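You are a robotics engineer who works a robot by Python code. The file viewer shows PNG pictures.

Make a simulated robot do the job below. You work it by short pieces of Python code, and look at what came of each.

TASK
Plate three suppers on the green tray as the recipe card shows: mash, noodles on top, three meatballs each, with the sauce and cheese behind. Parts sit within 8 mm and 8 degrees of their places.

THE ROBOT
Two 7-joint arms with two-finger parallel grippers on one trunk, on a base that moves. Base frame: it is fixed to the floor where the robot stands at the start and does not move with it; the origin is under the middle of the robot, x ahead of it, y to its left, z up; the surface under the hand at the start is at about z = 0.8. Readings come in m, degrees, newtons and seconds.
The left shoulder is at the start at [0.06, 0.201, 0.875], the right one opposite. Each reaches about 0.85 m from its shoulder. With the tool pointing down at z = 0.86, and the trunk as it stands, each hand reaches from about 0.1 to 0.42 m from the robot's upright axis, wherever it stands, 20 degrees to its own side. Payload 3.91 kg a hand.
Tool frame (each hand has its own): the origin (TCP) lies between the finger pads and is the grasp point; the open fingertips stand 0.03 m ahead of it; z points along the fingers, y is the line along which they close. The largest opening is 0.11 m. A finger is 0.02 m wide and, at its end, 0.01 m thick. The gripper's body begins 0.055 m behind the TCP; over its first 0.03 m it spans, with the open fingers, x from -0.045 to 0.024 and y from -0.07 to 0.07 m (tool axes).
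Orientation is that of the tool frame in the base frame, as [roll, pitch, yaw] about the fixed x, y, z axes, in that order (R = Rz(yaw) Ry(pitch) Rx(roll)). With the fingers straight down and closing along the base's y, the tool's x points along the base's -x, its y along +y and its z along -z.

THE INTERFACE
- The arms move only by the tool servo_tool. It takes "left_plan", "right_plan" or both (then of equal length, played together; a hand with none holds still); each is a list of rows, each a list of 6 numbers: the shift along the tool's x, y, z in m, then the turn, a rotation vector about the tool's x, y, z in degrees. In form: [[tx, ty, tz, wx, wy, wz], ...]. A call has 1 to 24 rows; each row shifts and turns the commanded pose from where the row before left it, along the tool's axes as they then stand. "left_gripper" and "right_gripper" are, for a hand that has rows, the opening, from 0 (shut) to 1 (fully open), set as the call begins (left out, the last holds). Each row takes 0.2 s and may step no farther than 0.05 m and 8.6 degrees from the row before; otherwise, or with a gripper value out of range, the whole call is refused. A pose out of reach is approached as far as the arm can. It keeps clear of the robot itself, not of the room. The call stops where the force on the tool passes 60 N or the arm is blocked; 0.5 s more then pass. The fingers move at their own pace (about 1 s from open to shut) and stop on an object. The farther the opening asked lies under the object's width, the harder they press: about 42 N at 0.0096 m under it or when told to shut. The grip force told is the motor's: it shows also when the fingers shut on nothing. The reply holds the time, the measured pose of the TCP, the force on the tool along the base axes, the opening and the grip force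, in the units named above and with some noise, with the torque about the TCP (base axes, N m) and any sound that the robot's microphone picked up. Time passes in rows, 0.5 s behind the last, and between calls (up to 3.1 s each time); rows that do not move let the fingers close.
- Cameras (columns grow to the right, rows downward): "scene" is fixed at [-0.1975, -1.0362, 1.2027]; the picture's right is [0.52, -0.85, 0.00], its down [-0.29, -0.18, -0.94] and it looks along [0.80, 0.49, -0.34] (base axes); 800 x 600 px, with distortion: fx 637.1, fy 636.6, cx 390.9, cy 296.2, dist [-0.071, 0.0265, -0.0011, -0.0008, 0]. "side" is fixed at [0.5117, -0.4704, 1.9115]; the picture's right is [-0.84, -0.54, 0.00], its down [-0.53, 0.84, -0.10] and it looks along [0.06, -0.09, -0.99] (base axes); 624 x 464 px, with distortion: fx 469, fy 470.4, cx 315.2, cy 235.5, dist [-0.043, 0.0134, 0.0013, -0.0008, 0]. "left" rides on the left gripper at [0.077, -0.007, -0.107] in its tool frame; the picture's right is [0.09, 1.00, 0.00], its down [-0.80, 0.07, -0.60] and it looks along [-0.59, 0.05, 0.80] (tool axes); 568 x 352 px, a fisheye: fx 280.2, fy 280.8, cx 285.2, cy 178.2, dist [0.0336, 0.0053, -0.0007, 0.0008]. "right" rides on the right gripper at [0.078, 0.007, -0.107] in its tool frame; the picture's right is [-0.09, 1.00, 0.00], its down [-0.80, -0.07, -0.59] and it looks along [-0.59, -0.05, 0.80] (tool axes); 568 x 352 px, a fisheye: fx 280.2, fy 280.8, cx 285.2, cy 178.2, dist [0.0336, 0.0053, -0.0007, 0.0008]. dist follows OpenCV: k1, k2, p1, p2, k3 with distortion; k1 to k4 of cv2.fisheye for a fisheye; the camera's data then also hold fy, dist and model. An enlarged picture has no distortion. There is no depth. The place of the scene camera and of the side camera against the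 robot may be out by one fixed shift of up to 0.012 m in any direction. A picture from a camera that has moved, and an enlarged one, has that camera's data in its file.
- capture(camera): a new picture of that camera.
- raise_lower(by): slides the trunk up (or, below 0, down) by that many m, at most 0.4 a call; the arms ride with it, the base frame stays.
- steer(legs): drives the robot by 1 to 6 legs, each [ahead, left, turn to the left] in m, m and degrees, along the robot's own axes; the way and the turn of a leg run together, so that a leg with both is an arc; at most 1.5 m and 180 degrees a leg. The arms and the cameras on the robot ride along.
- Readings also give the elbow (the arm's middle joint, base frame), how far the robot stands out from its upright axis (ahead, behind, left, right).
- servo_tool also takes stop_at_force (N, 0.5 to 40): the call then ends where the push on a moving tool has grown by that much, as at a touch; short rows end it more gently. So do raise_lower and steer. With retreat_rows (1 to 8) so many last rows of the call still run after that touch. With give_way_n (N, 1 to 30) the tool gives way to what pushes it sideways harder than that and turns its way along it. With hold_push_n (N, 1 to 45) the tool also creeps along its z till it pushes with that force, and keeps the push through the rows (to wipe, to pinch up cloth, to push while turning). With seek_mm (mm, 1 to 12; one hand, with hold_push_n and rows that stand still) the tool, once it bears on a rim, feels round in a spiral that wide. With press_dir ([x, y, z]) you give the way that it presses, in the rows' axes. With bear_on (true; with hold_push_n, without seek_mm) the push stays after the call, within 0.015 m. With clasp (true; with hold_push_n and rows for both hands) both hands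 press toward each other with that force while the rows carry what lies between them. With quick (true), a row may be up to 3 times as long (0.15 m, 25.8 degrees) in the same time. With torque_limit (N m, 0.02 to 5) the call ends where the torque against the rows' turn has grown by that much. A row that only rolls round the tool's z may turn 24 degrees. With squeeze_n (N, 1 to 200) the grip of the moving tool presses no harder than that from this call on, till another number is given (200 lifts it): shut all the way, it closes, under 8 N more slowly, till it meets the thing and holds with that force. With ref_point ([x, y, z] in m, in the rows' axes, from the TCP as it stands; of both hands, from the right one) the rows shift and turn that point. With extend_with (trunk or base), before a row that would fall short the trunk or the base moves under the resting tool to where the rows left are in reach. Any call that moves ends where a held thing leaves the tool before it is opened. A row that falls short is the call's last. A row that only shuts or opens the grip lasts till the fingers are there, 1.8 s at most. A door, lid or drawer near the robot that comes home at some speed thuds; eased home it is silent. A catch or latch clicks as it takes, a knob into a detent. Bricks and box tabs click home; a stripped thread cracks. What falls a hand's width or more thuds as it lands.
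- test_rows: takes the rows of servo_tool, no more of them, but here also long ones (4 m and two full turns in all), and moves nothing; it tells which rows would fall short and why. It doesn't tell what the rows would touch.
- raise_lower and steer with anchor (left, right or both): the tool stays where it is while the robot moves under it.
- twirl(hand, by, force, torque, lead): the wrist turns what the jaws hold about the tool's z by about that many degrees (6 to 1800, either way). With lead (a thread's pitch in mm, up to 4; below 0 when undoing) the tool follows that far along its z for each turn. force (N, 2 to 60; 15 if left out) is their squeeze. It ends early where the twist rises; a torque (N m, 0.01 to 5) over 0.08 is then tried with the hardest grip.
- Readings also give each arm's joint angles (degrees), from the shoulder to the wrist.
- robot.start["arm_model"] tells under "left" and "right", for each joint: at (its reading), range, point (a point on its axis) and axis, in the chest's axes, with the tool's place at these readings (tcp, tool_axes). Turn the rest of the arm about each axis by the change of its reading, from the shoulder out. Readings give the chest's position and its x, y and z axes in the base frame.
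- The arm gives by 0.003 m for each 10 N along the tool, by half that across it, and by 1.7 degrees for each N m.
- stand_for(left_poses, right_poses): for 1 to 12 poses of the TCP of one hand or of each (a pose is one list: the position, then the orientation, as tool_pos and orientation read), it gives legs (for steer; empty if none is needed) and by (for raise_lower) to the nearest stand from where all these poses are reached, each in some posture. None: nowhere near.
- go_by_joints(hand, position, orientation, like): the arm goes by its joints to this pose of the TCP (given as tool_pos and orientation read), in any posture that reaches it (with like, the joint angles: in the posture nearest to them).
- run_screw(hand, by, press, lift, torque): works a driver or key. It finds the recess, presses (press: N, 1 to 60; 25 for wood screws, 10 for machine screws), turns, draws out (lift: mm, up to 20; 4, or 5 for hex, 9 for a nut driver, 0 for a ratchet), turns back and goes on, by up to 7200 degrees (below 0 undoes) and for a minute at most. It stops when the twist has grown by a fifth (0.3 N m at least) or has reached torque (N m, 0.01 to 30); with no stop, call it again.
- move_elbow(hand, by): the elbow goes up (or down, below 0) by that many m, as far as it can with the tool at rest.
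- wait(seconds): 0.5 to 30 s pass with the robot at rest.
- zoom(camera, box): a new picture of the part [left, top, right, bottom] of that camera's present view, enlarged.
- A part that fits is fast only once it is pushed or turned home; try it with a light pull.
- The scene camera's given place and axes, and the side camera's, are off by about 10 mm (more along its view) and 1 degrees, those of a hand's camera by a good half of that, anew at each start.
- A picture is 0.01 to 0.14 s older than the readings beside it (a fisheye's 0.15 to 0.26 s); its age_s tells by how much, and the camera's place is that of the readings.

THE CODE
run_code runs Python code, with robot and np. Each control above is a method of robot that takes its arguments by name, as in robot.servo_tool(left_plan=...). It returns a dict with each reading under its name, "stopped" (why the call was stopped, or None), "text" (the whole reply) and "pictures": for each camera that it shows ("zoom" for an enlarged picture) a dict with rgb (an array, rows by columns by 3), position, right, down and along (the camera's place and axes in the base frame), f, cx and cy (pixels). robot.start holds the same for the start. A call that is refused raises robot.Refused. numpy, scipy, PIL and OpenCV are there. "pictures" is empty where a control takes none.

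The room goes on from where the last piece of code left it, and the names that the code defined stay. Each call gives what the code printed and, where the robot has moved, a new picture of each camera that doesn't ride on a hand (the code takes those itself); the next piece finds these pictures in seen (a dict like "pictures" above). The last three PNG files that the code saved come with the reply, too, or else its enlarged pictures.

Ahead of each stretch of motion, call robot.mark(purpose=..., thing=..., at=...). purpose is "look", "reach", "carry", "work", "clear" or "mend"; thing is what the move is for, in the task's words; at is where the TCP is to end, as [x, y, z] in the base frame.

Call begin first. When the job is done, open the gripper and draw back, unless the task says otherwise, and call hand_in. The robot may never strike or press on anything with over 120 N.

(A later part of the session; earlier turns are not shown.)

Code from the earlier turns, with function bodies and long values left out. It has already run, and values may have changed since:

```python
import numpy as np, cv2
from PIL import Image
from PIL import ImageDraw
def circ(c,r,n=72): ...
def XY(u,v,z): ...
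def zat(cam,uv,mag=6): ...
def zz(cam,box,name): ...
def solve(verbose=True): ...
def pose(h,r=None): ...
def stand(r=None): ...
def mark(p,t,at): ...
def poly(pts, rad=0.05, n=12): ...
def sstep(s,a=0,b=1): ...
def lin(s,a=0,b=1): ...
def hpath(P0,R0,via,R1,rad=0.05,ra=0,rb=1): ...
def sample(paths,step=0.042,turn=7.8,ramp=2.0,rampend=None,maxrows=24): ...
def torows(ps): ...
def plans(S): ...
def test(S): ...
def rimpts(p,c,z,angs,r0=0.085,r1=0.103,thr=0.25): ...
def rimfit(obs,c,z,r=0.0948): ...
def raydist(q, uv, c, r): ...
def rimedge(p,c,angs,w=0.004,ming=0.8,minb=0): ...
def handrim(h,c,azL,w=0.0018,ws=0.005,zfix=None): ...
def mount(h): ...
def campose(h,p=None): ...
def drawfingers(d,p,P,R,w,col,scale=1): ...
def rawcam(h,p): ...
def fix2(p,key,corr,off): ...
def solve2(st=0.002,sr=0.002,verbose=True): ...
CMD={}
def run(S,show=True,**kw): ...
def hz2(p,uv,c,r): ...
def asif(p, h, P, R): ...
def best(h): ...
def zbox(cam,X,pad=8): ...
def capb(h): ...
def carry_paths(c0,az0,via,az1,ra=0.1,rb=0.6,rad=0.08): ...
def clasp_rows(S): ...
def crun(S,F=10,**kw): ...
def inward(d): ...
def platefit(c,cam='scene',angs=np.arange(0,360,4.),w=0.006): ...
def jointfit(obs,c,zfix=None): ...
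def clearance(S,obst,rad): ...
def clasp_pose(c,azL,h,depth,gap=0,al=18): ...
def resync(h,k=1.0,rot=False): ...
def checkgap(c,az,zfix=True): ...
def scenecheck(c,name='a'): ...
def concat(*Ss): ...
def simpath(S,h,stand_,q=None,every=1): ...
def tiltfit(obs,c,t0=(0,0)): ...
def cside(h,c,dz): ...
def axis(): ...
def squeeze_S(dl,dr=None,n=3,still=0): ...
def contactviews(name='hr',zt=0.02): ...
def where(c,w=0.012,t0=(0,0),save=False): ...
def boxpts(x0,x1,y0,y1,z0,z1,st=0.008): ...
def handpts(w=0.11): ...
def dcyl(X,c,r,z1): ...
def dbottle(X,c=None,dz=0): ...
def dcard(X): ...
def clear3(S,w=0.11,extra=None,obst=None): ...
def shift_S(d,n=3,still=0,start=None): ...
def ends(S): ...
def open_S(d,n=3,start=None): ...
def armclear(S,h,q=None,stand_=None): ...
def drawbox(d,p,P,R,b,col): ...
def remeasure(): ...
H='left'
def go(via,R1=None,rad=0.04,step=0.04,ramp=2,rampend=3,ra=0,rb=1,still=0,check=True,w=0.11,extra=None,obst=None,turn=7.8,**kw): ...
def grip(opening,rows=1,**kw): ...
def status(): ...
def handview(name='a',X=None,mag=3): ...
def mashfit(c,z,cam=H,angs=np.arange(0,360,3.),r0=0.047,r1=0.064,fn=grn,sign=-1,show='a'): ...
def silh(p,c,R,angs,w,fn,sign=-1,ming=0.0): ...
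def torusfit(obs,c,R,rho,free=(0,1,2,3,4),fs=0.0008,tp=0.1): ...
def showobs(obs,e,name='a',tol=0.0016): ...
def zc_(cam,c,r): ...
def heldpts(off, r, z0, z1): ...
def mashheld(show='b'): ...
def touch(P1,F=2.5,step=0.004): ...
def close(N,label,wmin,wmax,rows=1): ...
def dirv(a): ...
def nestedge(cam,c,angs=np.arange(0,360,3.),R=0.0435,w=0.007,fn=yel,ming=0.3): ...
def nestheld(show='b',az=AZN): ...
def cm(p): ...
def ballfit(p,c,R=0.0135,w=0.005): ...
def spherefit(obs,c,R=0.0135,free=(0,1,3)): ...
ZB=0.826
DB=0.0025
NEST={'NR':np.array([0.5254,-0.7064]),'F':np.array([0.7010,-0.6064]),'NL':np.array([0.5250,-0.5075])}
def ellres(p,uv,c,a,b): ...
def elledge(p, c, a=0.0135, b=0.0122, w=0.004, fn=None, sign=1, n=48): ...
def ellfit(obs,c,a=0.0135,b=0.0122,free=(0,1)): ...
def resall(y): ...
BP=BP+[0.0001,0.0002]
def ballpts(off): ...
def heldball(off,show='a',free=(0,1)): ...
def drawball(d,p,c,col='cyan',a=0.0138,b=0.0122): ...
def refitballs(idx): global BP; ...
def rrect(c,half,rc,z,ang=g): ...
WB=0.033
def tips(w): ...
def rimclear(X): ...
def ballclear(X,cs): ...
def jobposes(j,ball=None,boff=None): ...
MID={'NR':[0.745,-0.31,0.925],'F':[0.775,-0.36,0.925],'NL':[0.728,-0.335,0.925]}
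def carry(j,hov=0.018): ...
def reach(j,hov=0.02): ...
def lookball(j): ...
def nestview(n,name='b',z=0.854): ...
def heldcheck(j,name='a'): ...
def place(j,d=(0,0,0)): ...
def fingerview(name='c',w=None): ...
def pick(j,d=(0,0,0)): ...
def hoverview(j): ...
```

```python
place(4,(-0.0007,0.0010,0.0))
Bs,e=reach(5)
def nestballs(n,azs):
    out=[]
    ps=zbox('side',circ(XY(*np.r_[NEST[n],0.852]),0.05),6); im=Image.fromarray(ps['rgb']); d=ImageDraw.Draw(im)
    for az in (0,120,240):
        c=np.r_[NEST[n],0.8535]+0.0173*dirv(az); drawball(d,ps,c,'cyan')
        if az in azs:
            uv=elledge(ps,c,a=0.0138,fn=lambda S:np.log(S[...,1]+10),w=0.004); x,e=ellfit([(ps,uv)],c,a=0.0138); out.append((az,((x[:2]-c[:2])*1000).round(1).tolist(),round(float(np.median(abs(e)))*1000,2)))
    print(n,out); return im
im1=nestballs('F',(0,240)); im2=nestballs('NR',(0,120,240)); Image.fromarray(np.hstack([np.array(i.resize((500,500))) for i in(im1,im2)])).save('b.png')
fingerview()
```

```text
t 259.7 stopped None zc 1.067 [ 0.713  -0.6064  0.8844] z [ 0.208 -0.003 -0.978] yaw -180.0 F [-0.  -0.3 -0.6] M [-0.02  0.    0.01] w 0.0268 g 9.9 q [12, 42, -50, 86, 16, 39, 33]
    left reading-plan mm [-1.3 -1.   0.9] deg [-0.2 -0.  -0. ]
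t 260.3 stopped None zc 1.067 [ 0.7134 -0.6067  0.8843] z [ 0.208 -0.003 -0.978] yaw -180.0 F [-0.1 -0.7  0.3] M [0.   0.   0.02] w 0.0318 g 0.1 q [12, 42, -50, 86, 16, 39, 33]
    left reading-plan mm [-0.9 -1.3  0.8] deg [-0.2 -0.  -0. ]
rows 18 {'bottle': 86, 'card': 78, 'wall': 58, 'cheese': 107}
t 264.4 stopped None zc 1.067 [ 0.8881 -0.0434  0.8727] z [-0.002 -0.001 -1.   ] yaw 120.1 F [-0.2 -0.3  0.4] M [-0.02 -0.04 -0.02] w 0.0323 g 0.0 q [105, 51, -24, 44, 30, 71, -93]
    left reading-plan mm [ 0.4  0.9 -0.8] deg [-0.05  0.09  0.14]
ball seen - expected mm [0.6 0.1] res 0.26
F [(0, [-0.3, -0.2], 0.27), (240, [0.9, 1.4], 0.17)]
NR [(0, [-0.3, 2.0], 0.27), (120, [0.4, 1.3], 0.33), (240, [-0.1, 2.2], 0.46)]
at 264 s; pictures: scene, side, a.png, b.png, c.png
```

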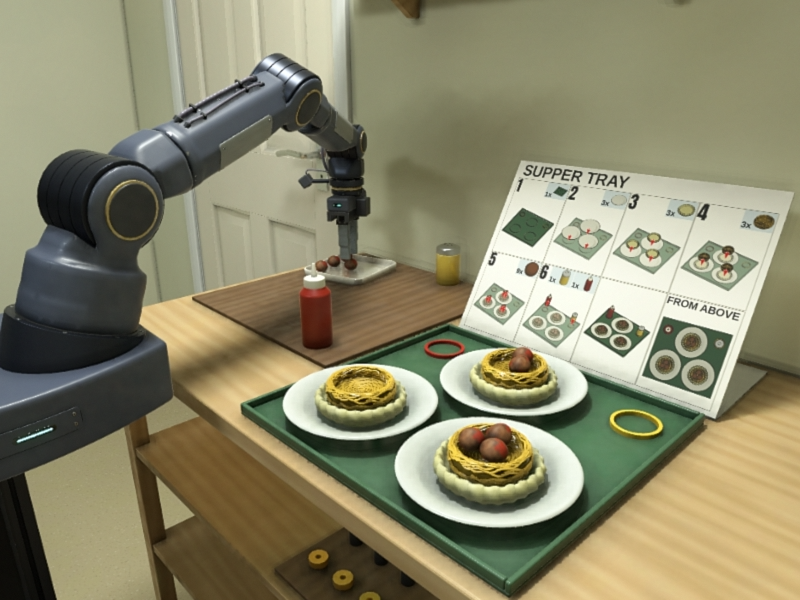

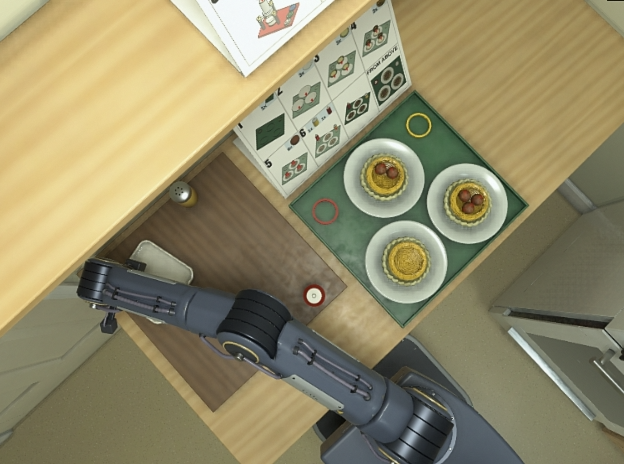

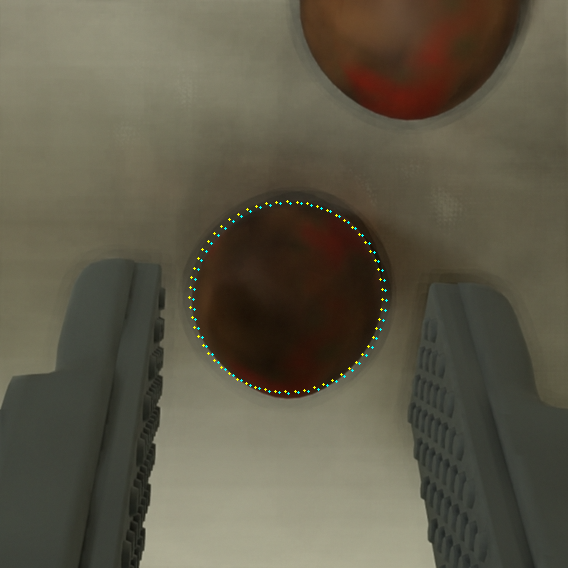

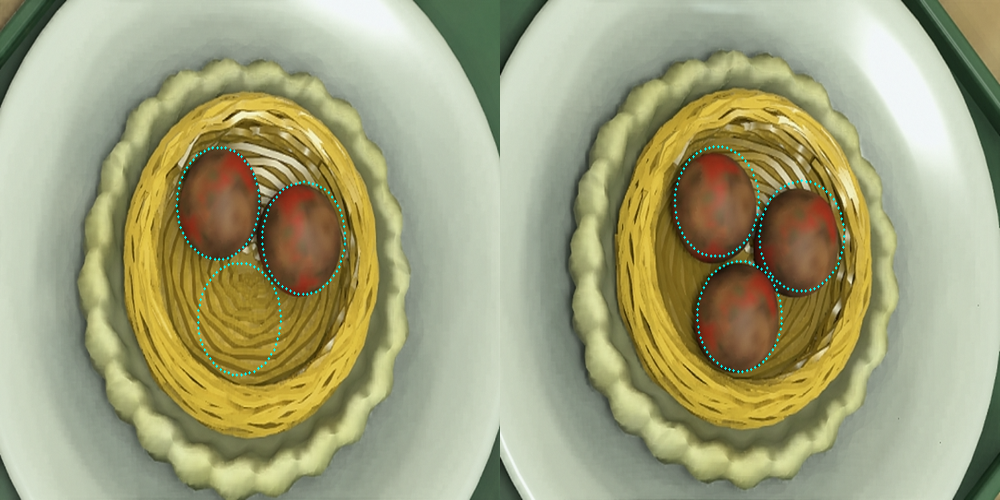

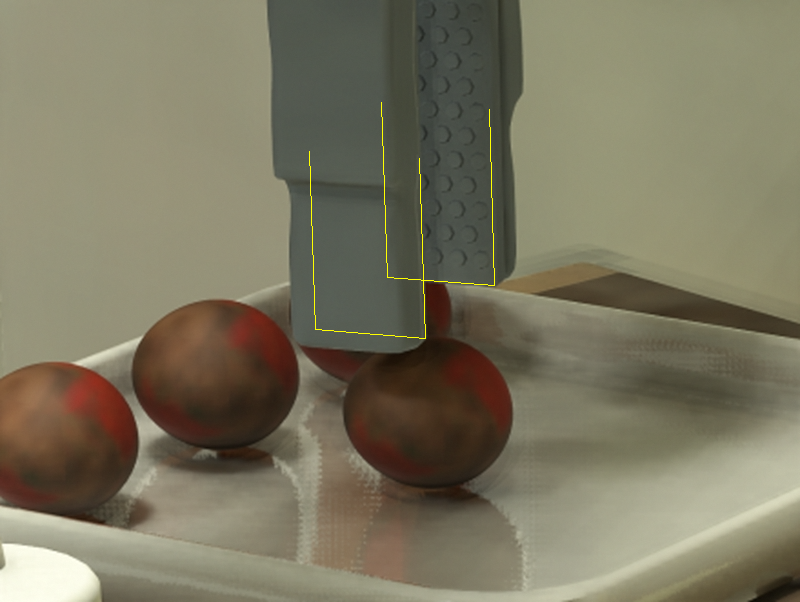

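```python
pick(5,(0.0002,0.0,0.0))
r=carry(5)
hoverview(5)
refitballs([0,3,6])
```

```text
t 267.8 stopped None zc 1.067 [ 0.888  -0.0444  0.8534] z [-0.005  0.001 -1.   ] yaw 120.1 F [ 0.6  0.5 -0.8] M [ 0.02 -0.   -0.01] w 0.0267 g 8.1 q [104, 53, -26, 44, 32, 70, -94]
    left reading-plan mm [ 0.1 -0.1 -0.1] deg [0.07 0.27 0.14]
rows 18 {'bottle': 110, 'card': 61, 'wall': 58, 'cheese': 100}
t 272.5 stopped None zc 1.068 [ 0.6913 -0.5887  0.9032] z [ 0.002 -0.003 -1.   ] yaw 120.1 F [-0.4  0.3 -0.2] M [0. 0. 0.] w 0.0267 g 8.1 q [26, 33, -30, 85, 4, 50, -22]
    left reading-plan mm [0.2 0.6 1.7] deg [-0.17 -0.1   0.14]
[(0, [0.0, 0.0], np.float64(0.25)), (3, [0.0, 0.0], np.float64(0.25)), (6, [-0.0, 0.0], np.float64(0.21))]
at 272 s; pictures: scene, side, a.png, b.png
```

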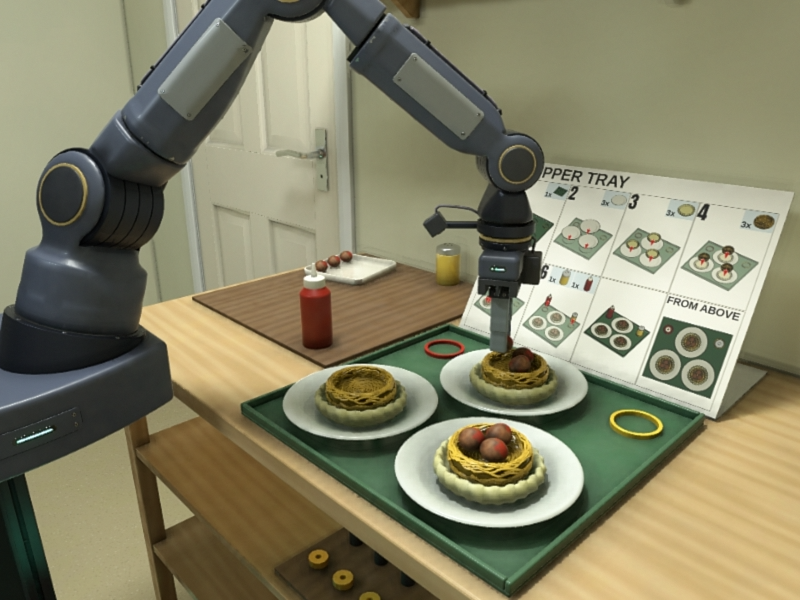

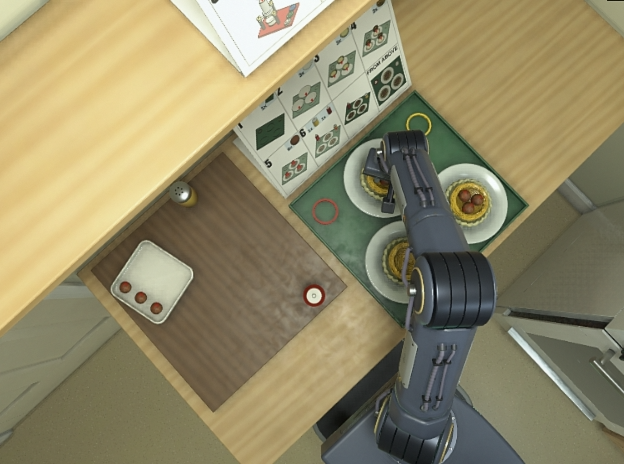

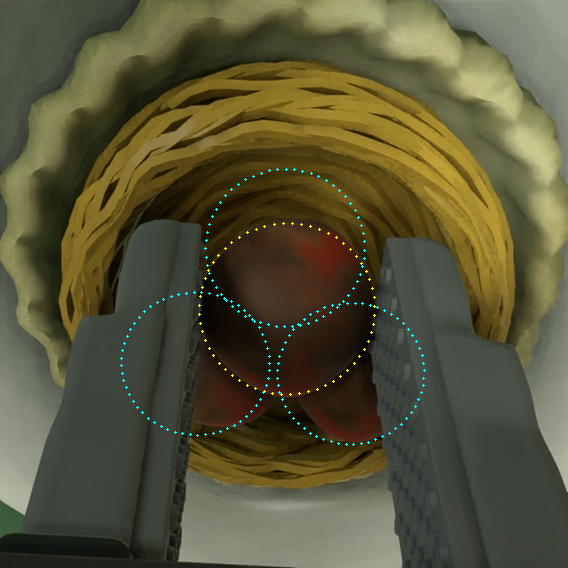

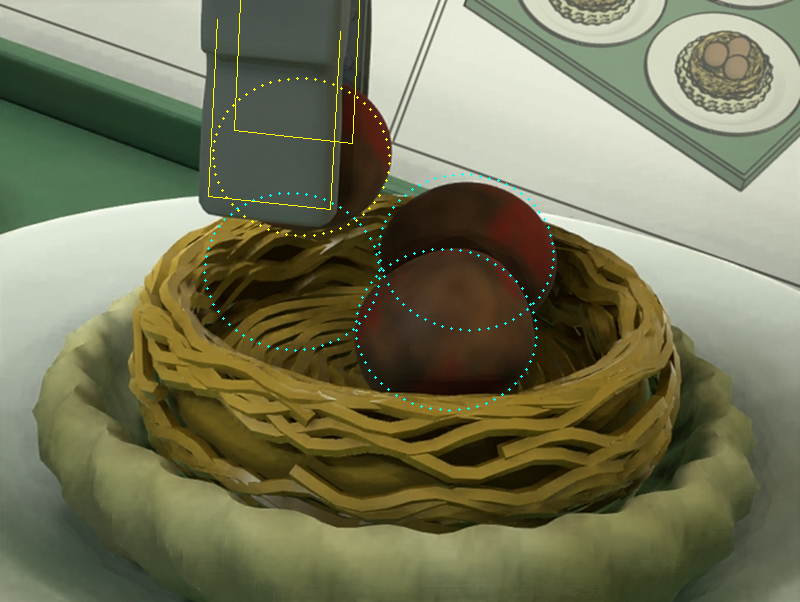

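```python
place(5,(-0.0001,0.0009,0.0))
Bs,e=reach(6)
im1=nestballs('F',(0,120,240)); p=nestview('F'); Image.fromarray(np.hstack([np.array(i.resize((int(i.width*500/i.height),500))) for i in(im1,Image.open('b.png'))])).save('b.png')
fingerview()
```

```text
t 273.6 stopped None zc 1.068 [ 0.6908 -0.5896  0.884 ] z [-0.002 -0.001 -1.   ] yaw 120.1 F [0.2 0.1 0. ] M [0.   0.02 0.04] w 0.0267 g 8.5 q [27, 35, -30, 85, 5, 48, -22]
    left reading-plan mm [-0.2 -1.3  0.5] deg [-0.05  0.09  0.14]
t 274.4 stopped None zc 1.068 [ 0.6909 -0.5899  0.884 ] z [-0.002 -0.001 -1.   ] yaw 120.1 F [ 0.2 -0.1  0. ] M [-0.01 -0.01 -0.03] w 0.0316 g 0.0 q [27, 35, -30, 85, 5, 48, -22]
    left reading-plan mm [-0.1 -1.6  0.5] deg [-0.05  0.09  0.14]
rows 19 {'bottle': 97, 'card': 70, 'wall': 48, 'cheese': 103}
t 279.3 stopped None zc 1.069 [0.9164 0.0082 0.8729] z [ 0.18  -0.107 -0.978] yaw 149.8 F [ 0.1 -0.2  0.5] M [-0.    0.01 -0.05] w 0.0329 g 0.0 q [114, 59, -26, 30, 46, 73, -71]
    left reading-plan mm [-1.8  0.3 -0.6] deg [-0.13 -0.04 -0.18]
ball seen - expected mm [ 0.7 -0.5] res 0.39
F [(0, [-0.2, -0.2], 0.3), (120, [-0.6, -0.4], 0.16), (240, [0.9, 1.4], 0.16)]
at 279 s; pictures: scene, side, a.png, b.png, c.png
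```

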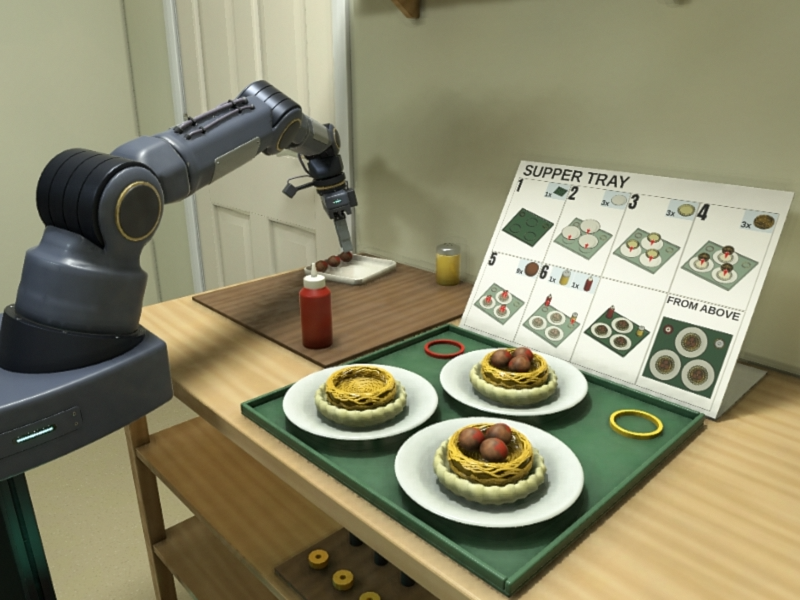

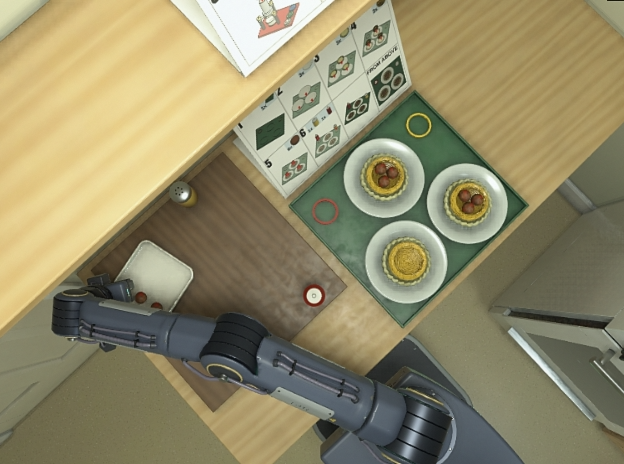

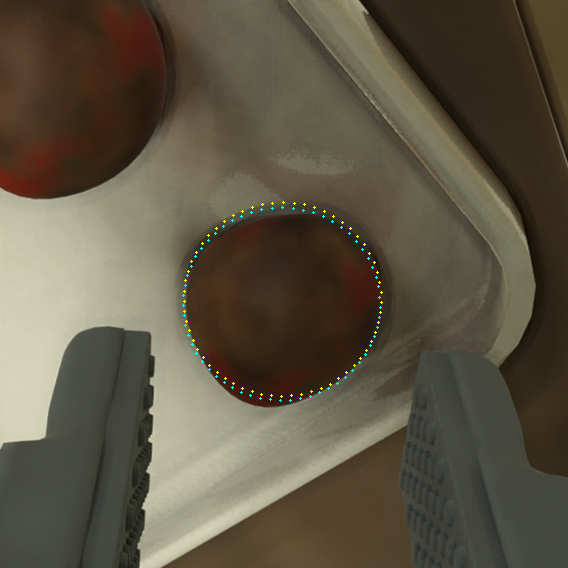

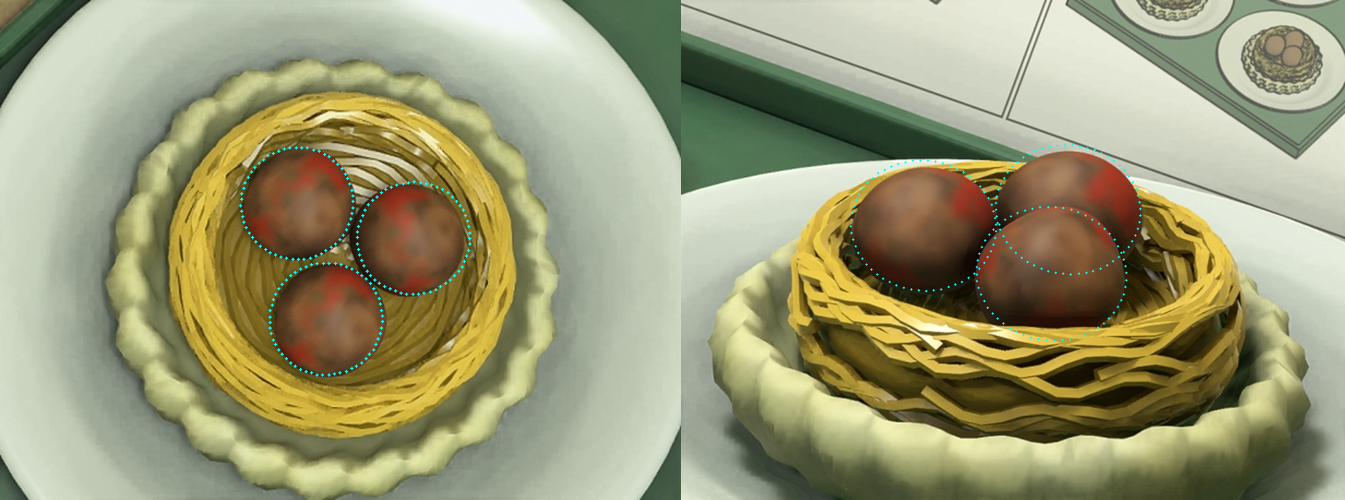

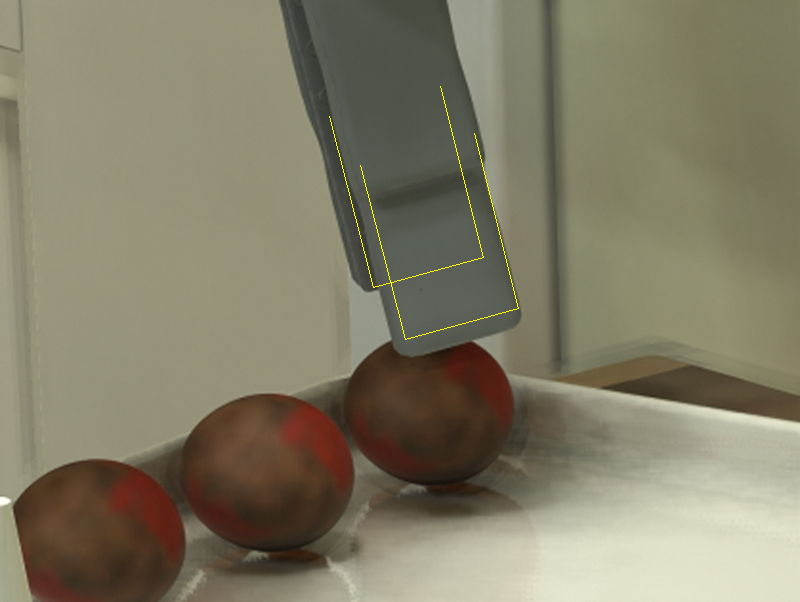

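```python
pick(6,(0.0008,-0.0006,0.0004))
P0,R0,P1,R1,B,T=jobposes(6); Pc=CMD[H][0]
via=[np.r_[Pc[:2],0.915],np.array(MID['NL']),np.r_[P1[:2],0.932],P1+[0,0,0.018]]
S=sample({H:hpath(*CMD[H],via,R1,rad=[(0.04,0.06),0.1,(0.06,0.025)],ra=0.06,rb=0.9)},step=0.045,ramp=3,rampend=3)
cl=clear3(S,0.028,ballpts(0.003)); print(cl); test(S); print(armclear(S,H)[0])
assert cl['bottle']>=20
r=carry(6)
hoverview(6)
refitballs([3,6])
```

```text
t 282.0 stopped None zc 1.069 [0.9187 0.0067 0.8558] z [ 0.179 -0.108 -0.978] yaw 149.8 F [-0.2 -0.1  0.2] M [0.   0.   0.02] w 0.0266 g 6.5 q [114, 61, -26, 30, 46, 72, -71]
    left reading-plan mm [-0.2 -0.6  1.9] deg [-0.22  0.01 -0.2 ]
{'bottle': 45, 'card': 129, 'wall': 47, 'cheese': 132}
20 rows: every row is in reach
{'bottle': 138, 'card': 218, 'wall': 87, 'cheese': 242}
rows 20 {'bottle': 45, 'card': 129, 'wall': 47, 'cheese': 132}
t 286.5 stopped None zc 1.067 [ 0.5376 -0.5092  0.9035] z [ 0.208  0.001 -0.978] yaw -179.8 F [0.1 0.5 0.1] M [-0.01  0.04  0.03] w 0.0265 g 6.7 q [-13, 19, -52, 127, -28, 24, 80]
    left reading-plan mm [-1.5 -1.7  2. ] deg [-0.   -0.    0.24]
[(3, [-0.0, -0.0], np.float64(0.29)), (6, [0.0, 0.0], np.float64(0.21))]
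at 286 s; pictures: scene, side, a.png, b.png
```

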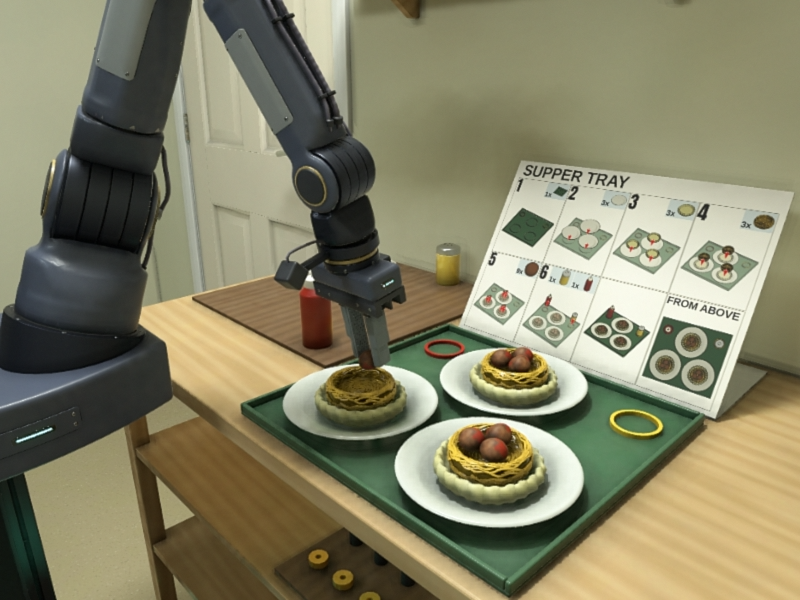

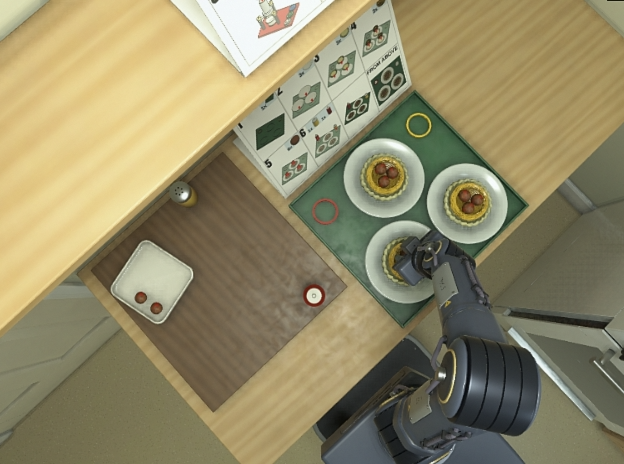

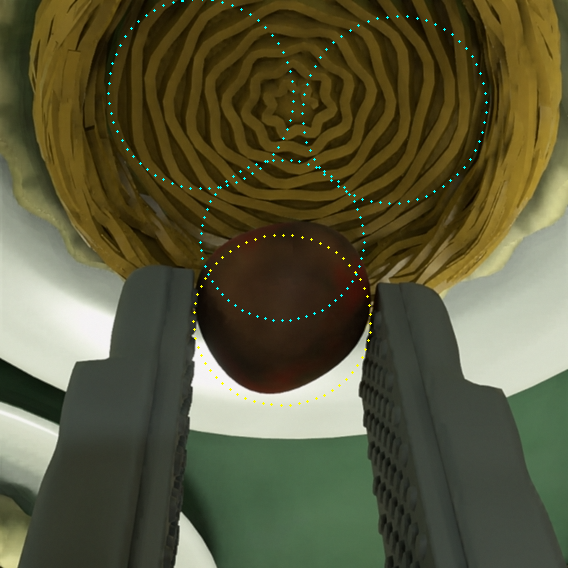

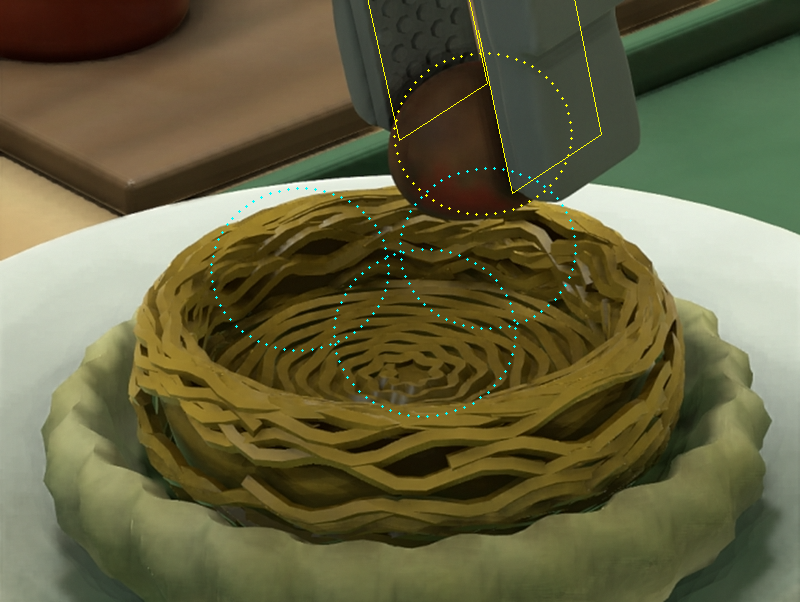

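```python
place(6,(0.0012,0.0,0.0))
Bs,e=reach(7)
def bothviews(n,azs):
    im1=nestballs(n,azs); p=nestview(n); Image.fromarray(np.hstack([np.array(i.resize((int(i.width*500/i.height),500))) for i in(im1,Image.open('b.png'))])).save('b.png')
bothviews('NL',(0,))
fingerview()
P0,R0,P1,R1,B,T=jobposes(7); X=tips(WB)@R0.T+P0; print(rimclear(X),ballclear(X,[np.r_[BP[3],ZB]]))
```

```text
t 288.2 stopped None zc 1.067 [ 0.5408 -0.5079  0.8827] z [ 0.208  0.001 -0.978] yaw -179.8 F [-0.1 -0.7 -1.1] M [0.04 0.02 0.  ] w 0.0265 g 7.2 q [-9, 23, -49, 128, -26, 20, 78]
    left reading-plan mm [ 0.6 -0.4 -0.8] deg [-0.   -0.    0.24]
t 289.0 stopped None zc 1.067 [ 0.5407 -0.5081  0.883 ] z [ 0.206  0.003 -0.979] yaw -179.8 F [ 0.6 -0.6  0.1] M [-0.01 -0.   -0.03] w 0.0315 g 0.0 q [-9, 23, -49, 127, -26, 20, 78]
    left reading-plan mm [ 0.5 -0.6 -0.5] deg [0.1  0.1  0.26]
rows 18 {'bottle': 48, 'card': 138, 'wall': 117, 'cheese': 166}
t 293.7 stopped None zc 1.068 [ 0.8391 -0.0198  0.8735] z [-0.002  0.001 -1.   ] yaw 150.0 F [-0.1 -0.3  0.5] M [-0.02 -0.03  0.02] w 0.0336 g 0.1 q [104, 46, -32, 58, 37, 66, -74]
    left reading-plan mm [ 1.  -2.9  0. ] deg [0.05 0.09 0.04]
ball seen - expected mm [-0.6  0.9] res 0.31
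NL [(0, [-0.6, -0.2], 0.21)]
0.0017325049329306925 0.005121233908247501
at 294 s; pictures: scene, side, a.png, b.png, c.png
```

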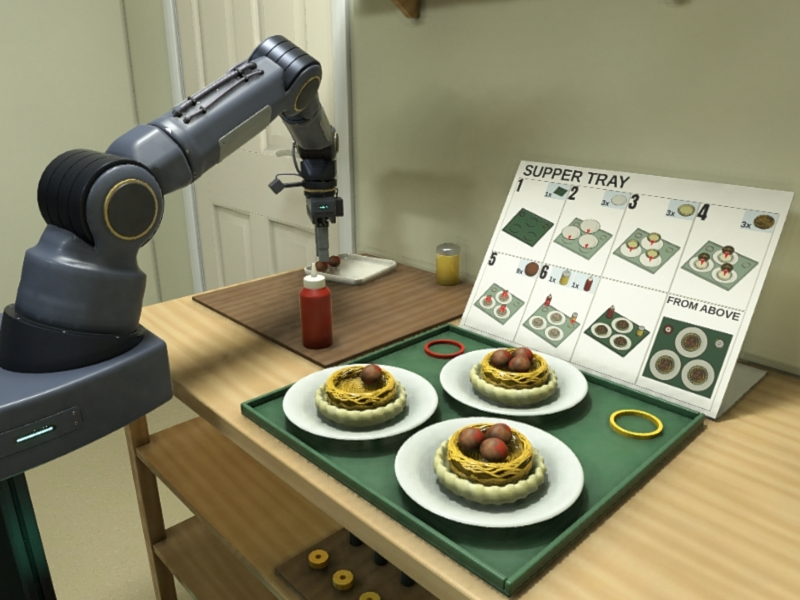

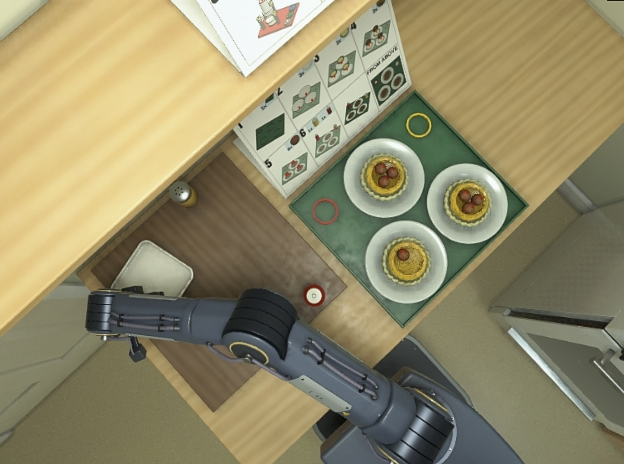

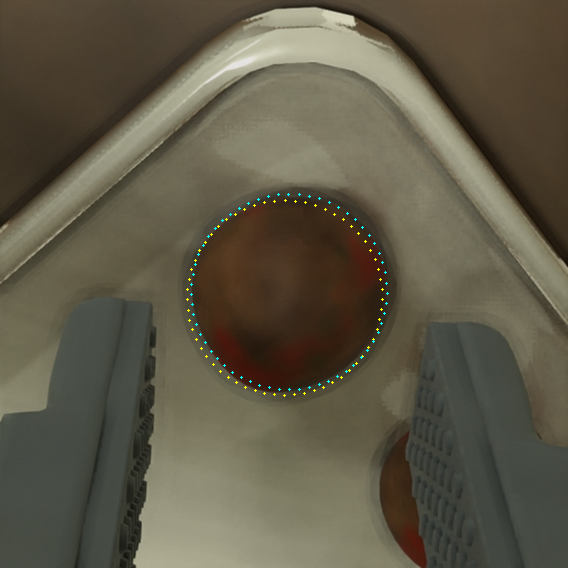

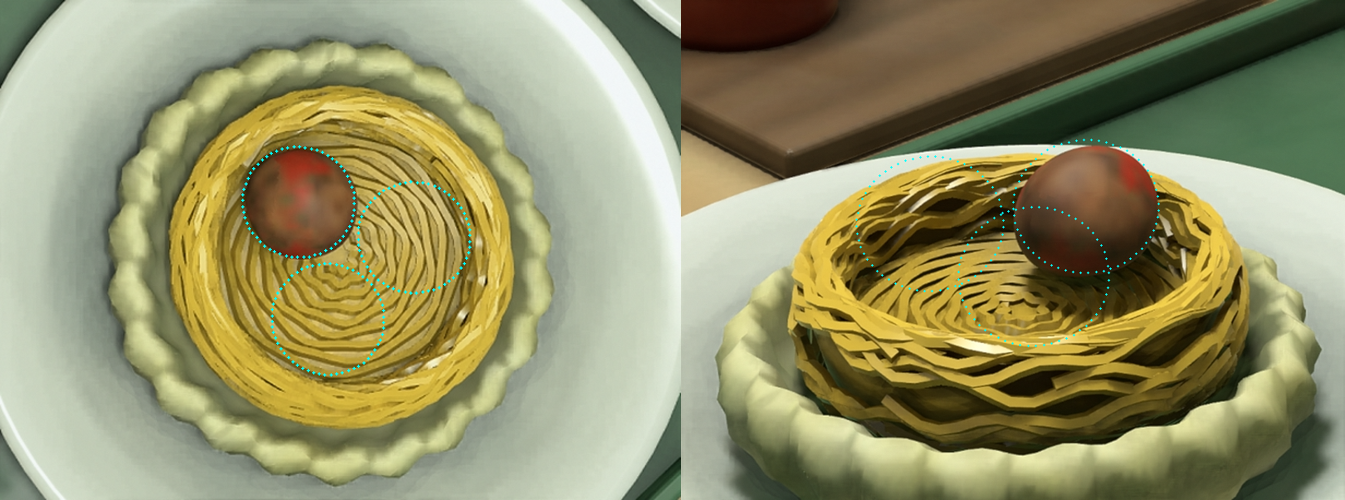

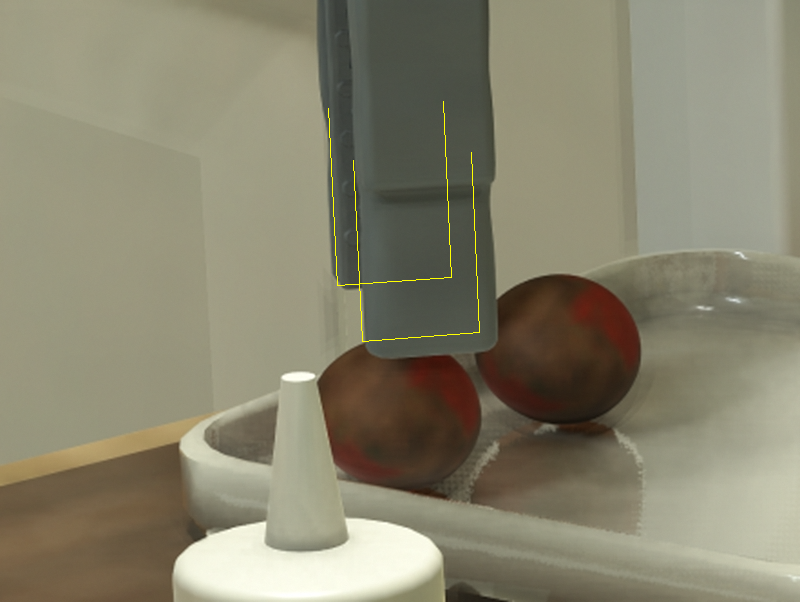

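```python
pick(7,(0.0,0.0004,0.0006))
r=carry(7)
hoverview(7)
refitballs([3])
```

```text
t 296.0 stopped None zc 1.068 [ 0.8392 -0.0172  0.8549] z [ 0.     0.004 -1.   ] yaw 150.0 F [-0.5 -0.  -1.4] M [ 0.01 -0.02  0.  ] w 0.0268 g 6.2 q [104, 48, -31, 58, 37, 64, -74]
    left reading-plan mm [ 1.1 -0.6  0.8] deg [ 0.22 -0.01  0.04]
rows 19 {'bottle': 49, 'card': 114, 'wall': 117, 'cheese': 137}
t 301.0 stopped None zc 1.069 [ 0.5159 -0.5235  0.8998] z [-0.002 -0.001 -1.   ] yaw 60.1 F [ 0.2 -1.1 -0.2] M [ 0.02  0.01 -0.02] w 0.0268 g 5.9 q [23, 15, -12, 122, -24, 34, -44]
    left reading-plan mm [ 0.8  1.2 -1.7] deg [-0.04  0.14  0.14]
[(3, [-0.0, 0.0], np.float64(0.29))]
at 301 s; pictures: scene, side, a.png, b.png
```

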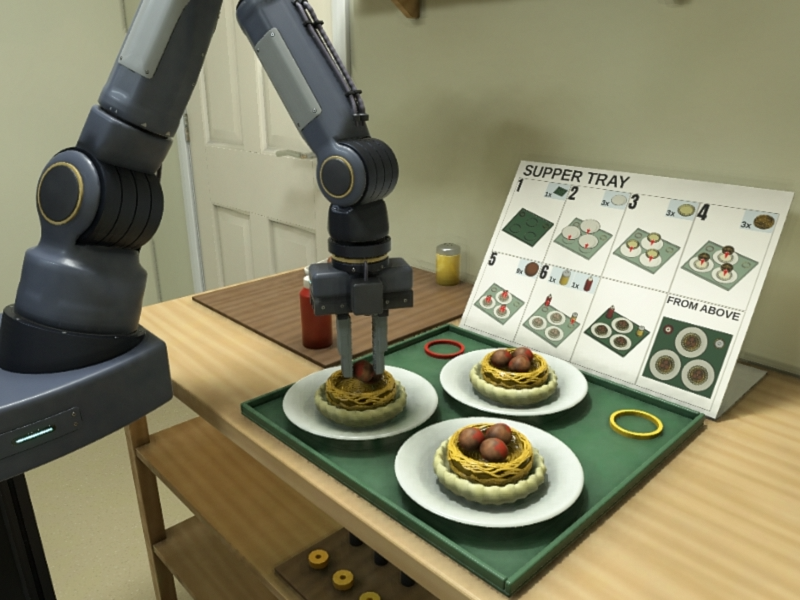

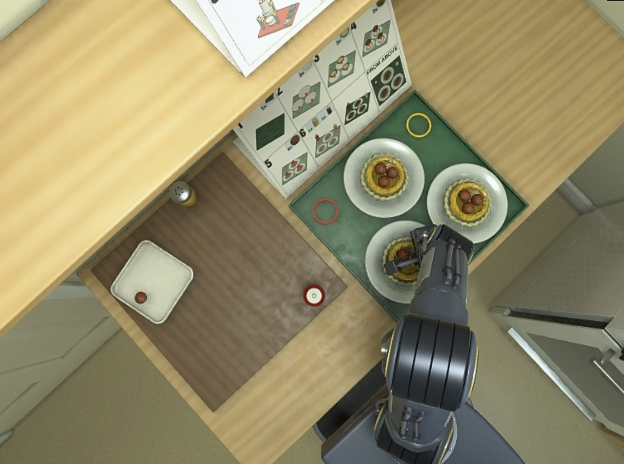

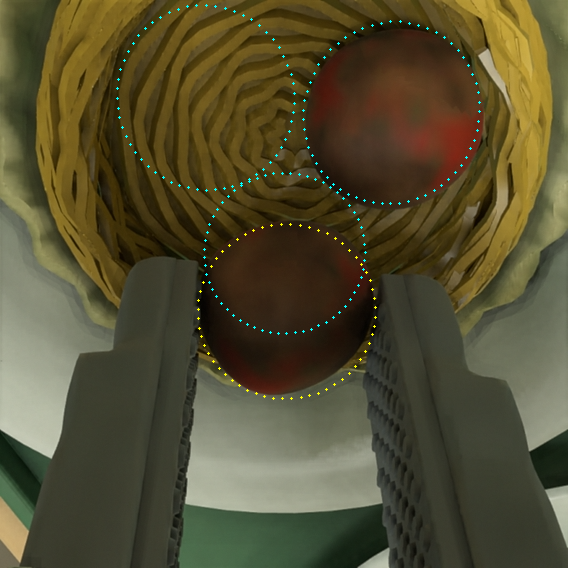

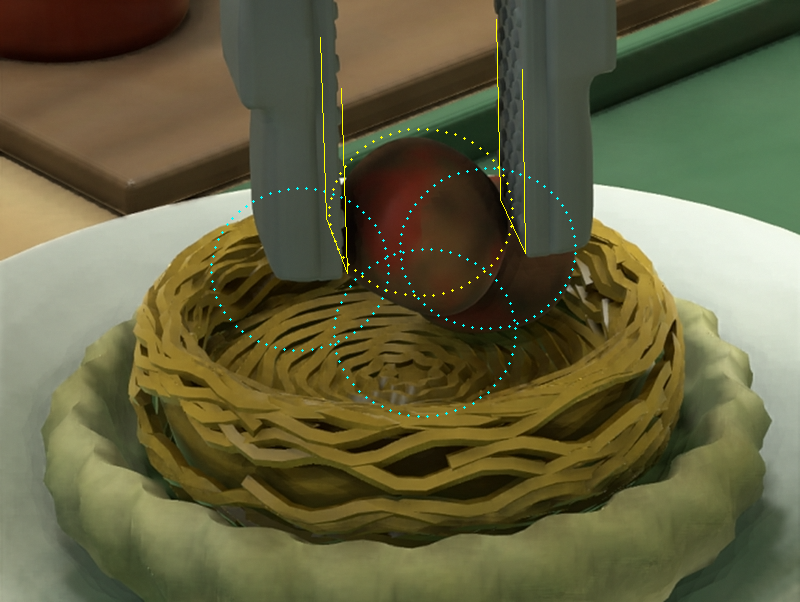

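```python
c=CMD[H][0]+CMD[H][1]@[0.003,0,0.03-DB]
p=zbox('scene',circ(XY(*c),0.03),10); Image.fromarray(p['rgb']).save('b.png')
p=handview('a',XY(*c),4)
p=zbox('scene',circ(XY(*c),0.07),10); Image.fromarray(p['rgb']).save('c.png')
```

```text
at 301 s; pictures: b.png, a.png, c.png
```

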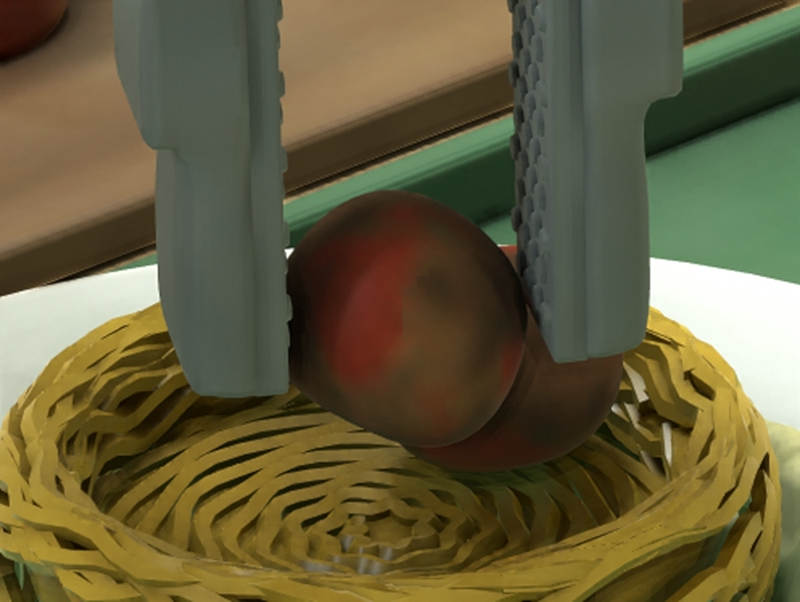

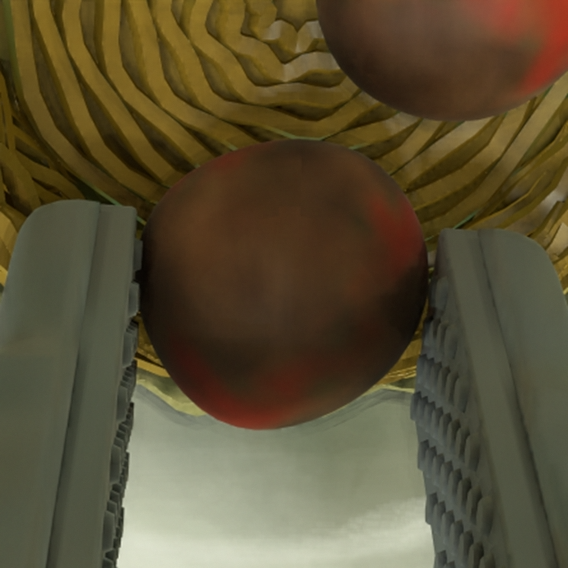

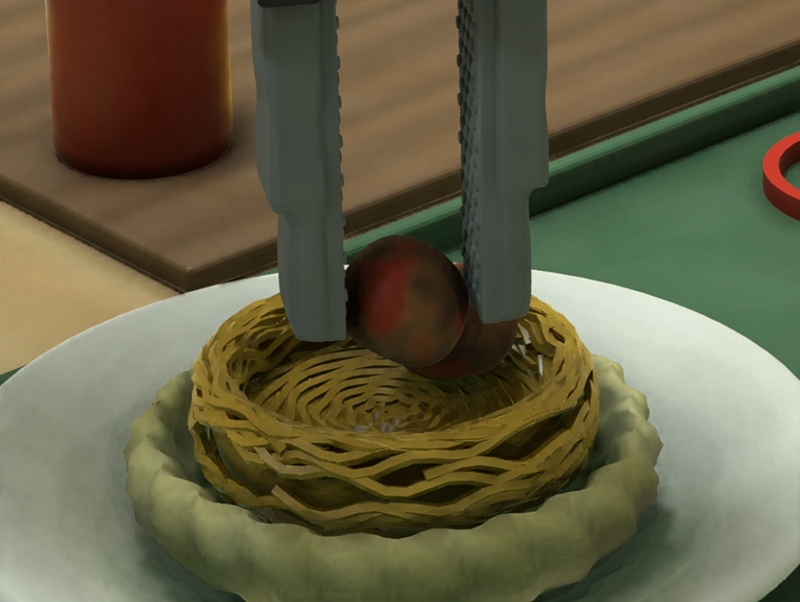

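```python
place(7,(-0.0002,-0.0004,0.0005))
Bs,e=reach(8)
bothviews('NL',(0,240))
fingerview()
P0,R0,P1,R1,B,T=jobposes(8); X=tips(WB)@R0.T+P0; print(rimclear(X))
```

```text
t 302.2 stopped None zc 1.069 [ 0.5161 -0.5237  0.8856] z [-0.004  0.    -1.   ] yaw 60.2 F [0.1 0.1 0.9] M [ 0.   -0.01  0.04] w 0.0268 g 6.2 q [23, 17, -13, 123, -25, 31, -44]
    left reading-plan mm [1.2 1.4 1.6] deg [0.01 0.22 0.24]
t 303.0 stopped None zc 1.069 [ 0.5158 -0.5238  0.8858] z [-0.005  0.003 -1.   ] yaw 60.2 F [0.1 0.2 0.5] M [ 0.02  0.01 -0.02] w 0.0317 g 0.2 q [23, 17, -13, 123, -25, 31, -44]
    left reading-plan mm [0.9 1.2 1.8] deg [0.15 0.26 0.24]
rows 20 {'bottle': 48, 'card': 111, 'wall': 69, 'cheese': 123}
t 308.1 stopped None zc 1.068 [ 0.8784 -0.0022  0.8746] z [-0.001  0.002 -1.   ] yaw 120.0 F [ 0.1 -0.6 -0.5] M [-0.01  0.03 -0.02] w 0.0333 g 0.1 q [110, 54, -27, 40, 34, 74, -98]
    left reading-plan mm [ 1.8 -0.3  1.1] deg [0.09 0.05 0.04]
ball seen - expected mm [-0.6  0.3] res 0.27
NL [(0, [-0.6, -0.3], 0.28), (240, [0.5, 1.3], 0.26)]
0.006179063562551259
at 308 s; pictures: scene, side, a.png, b.png, c.png
```

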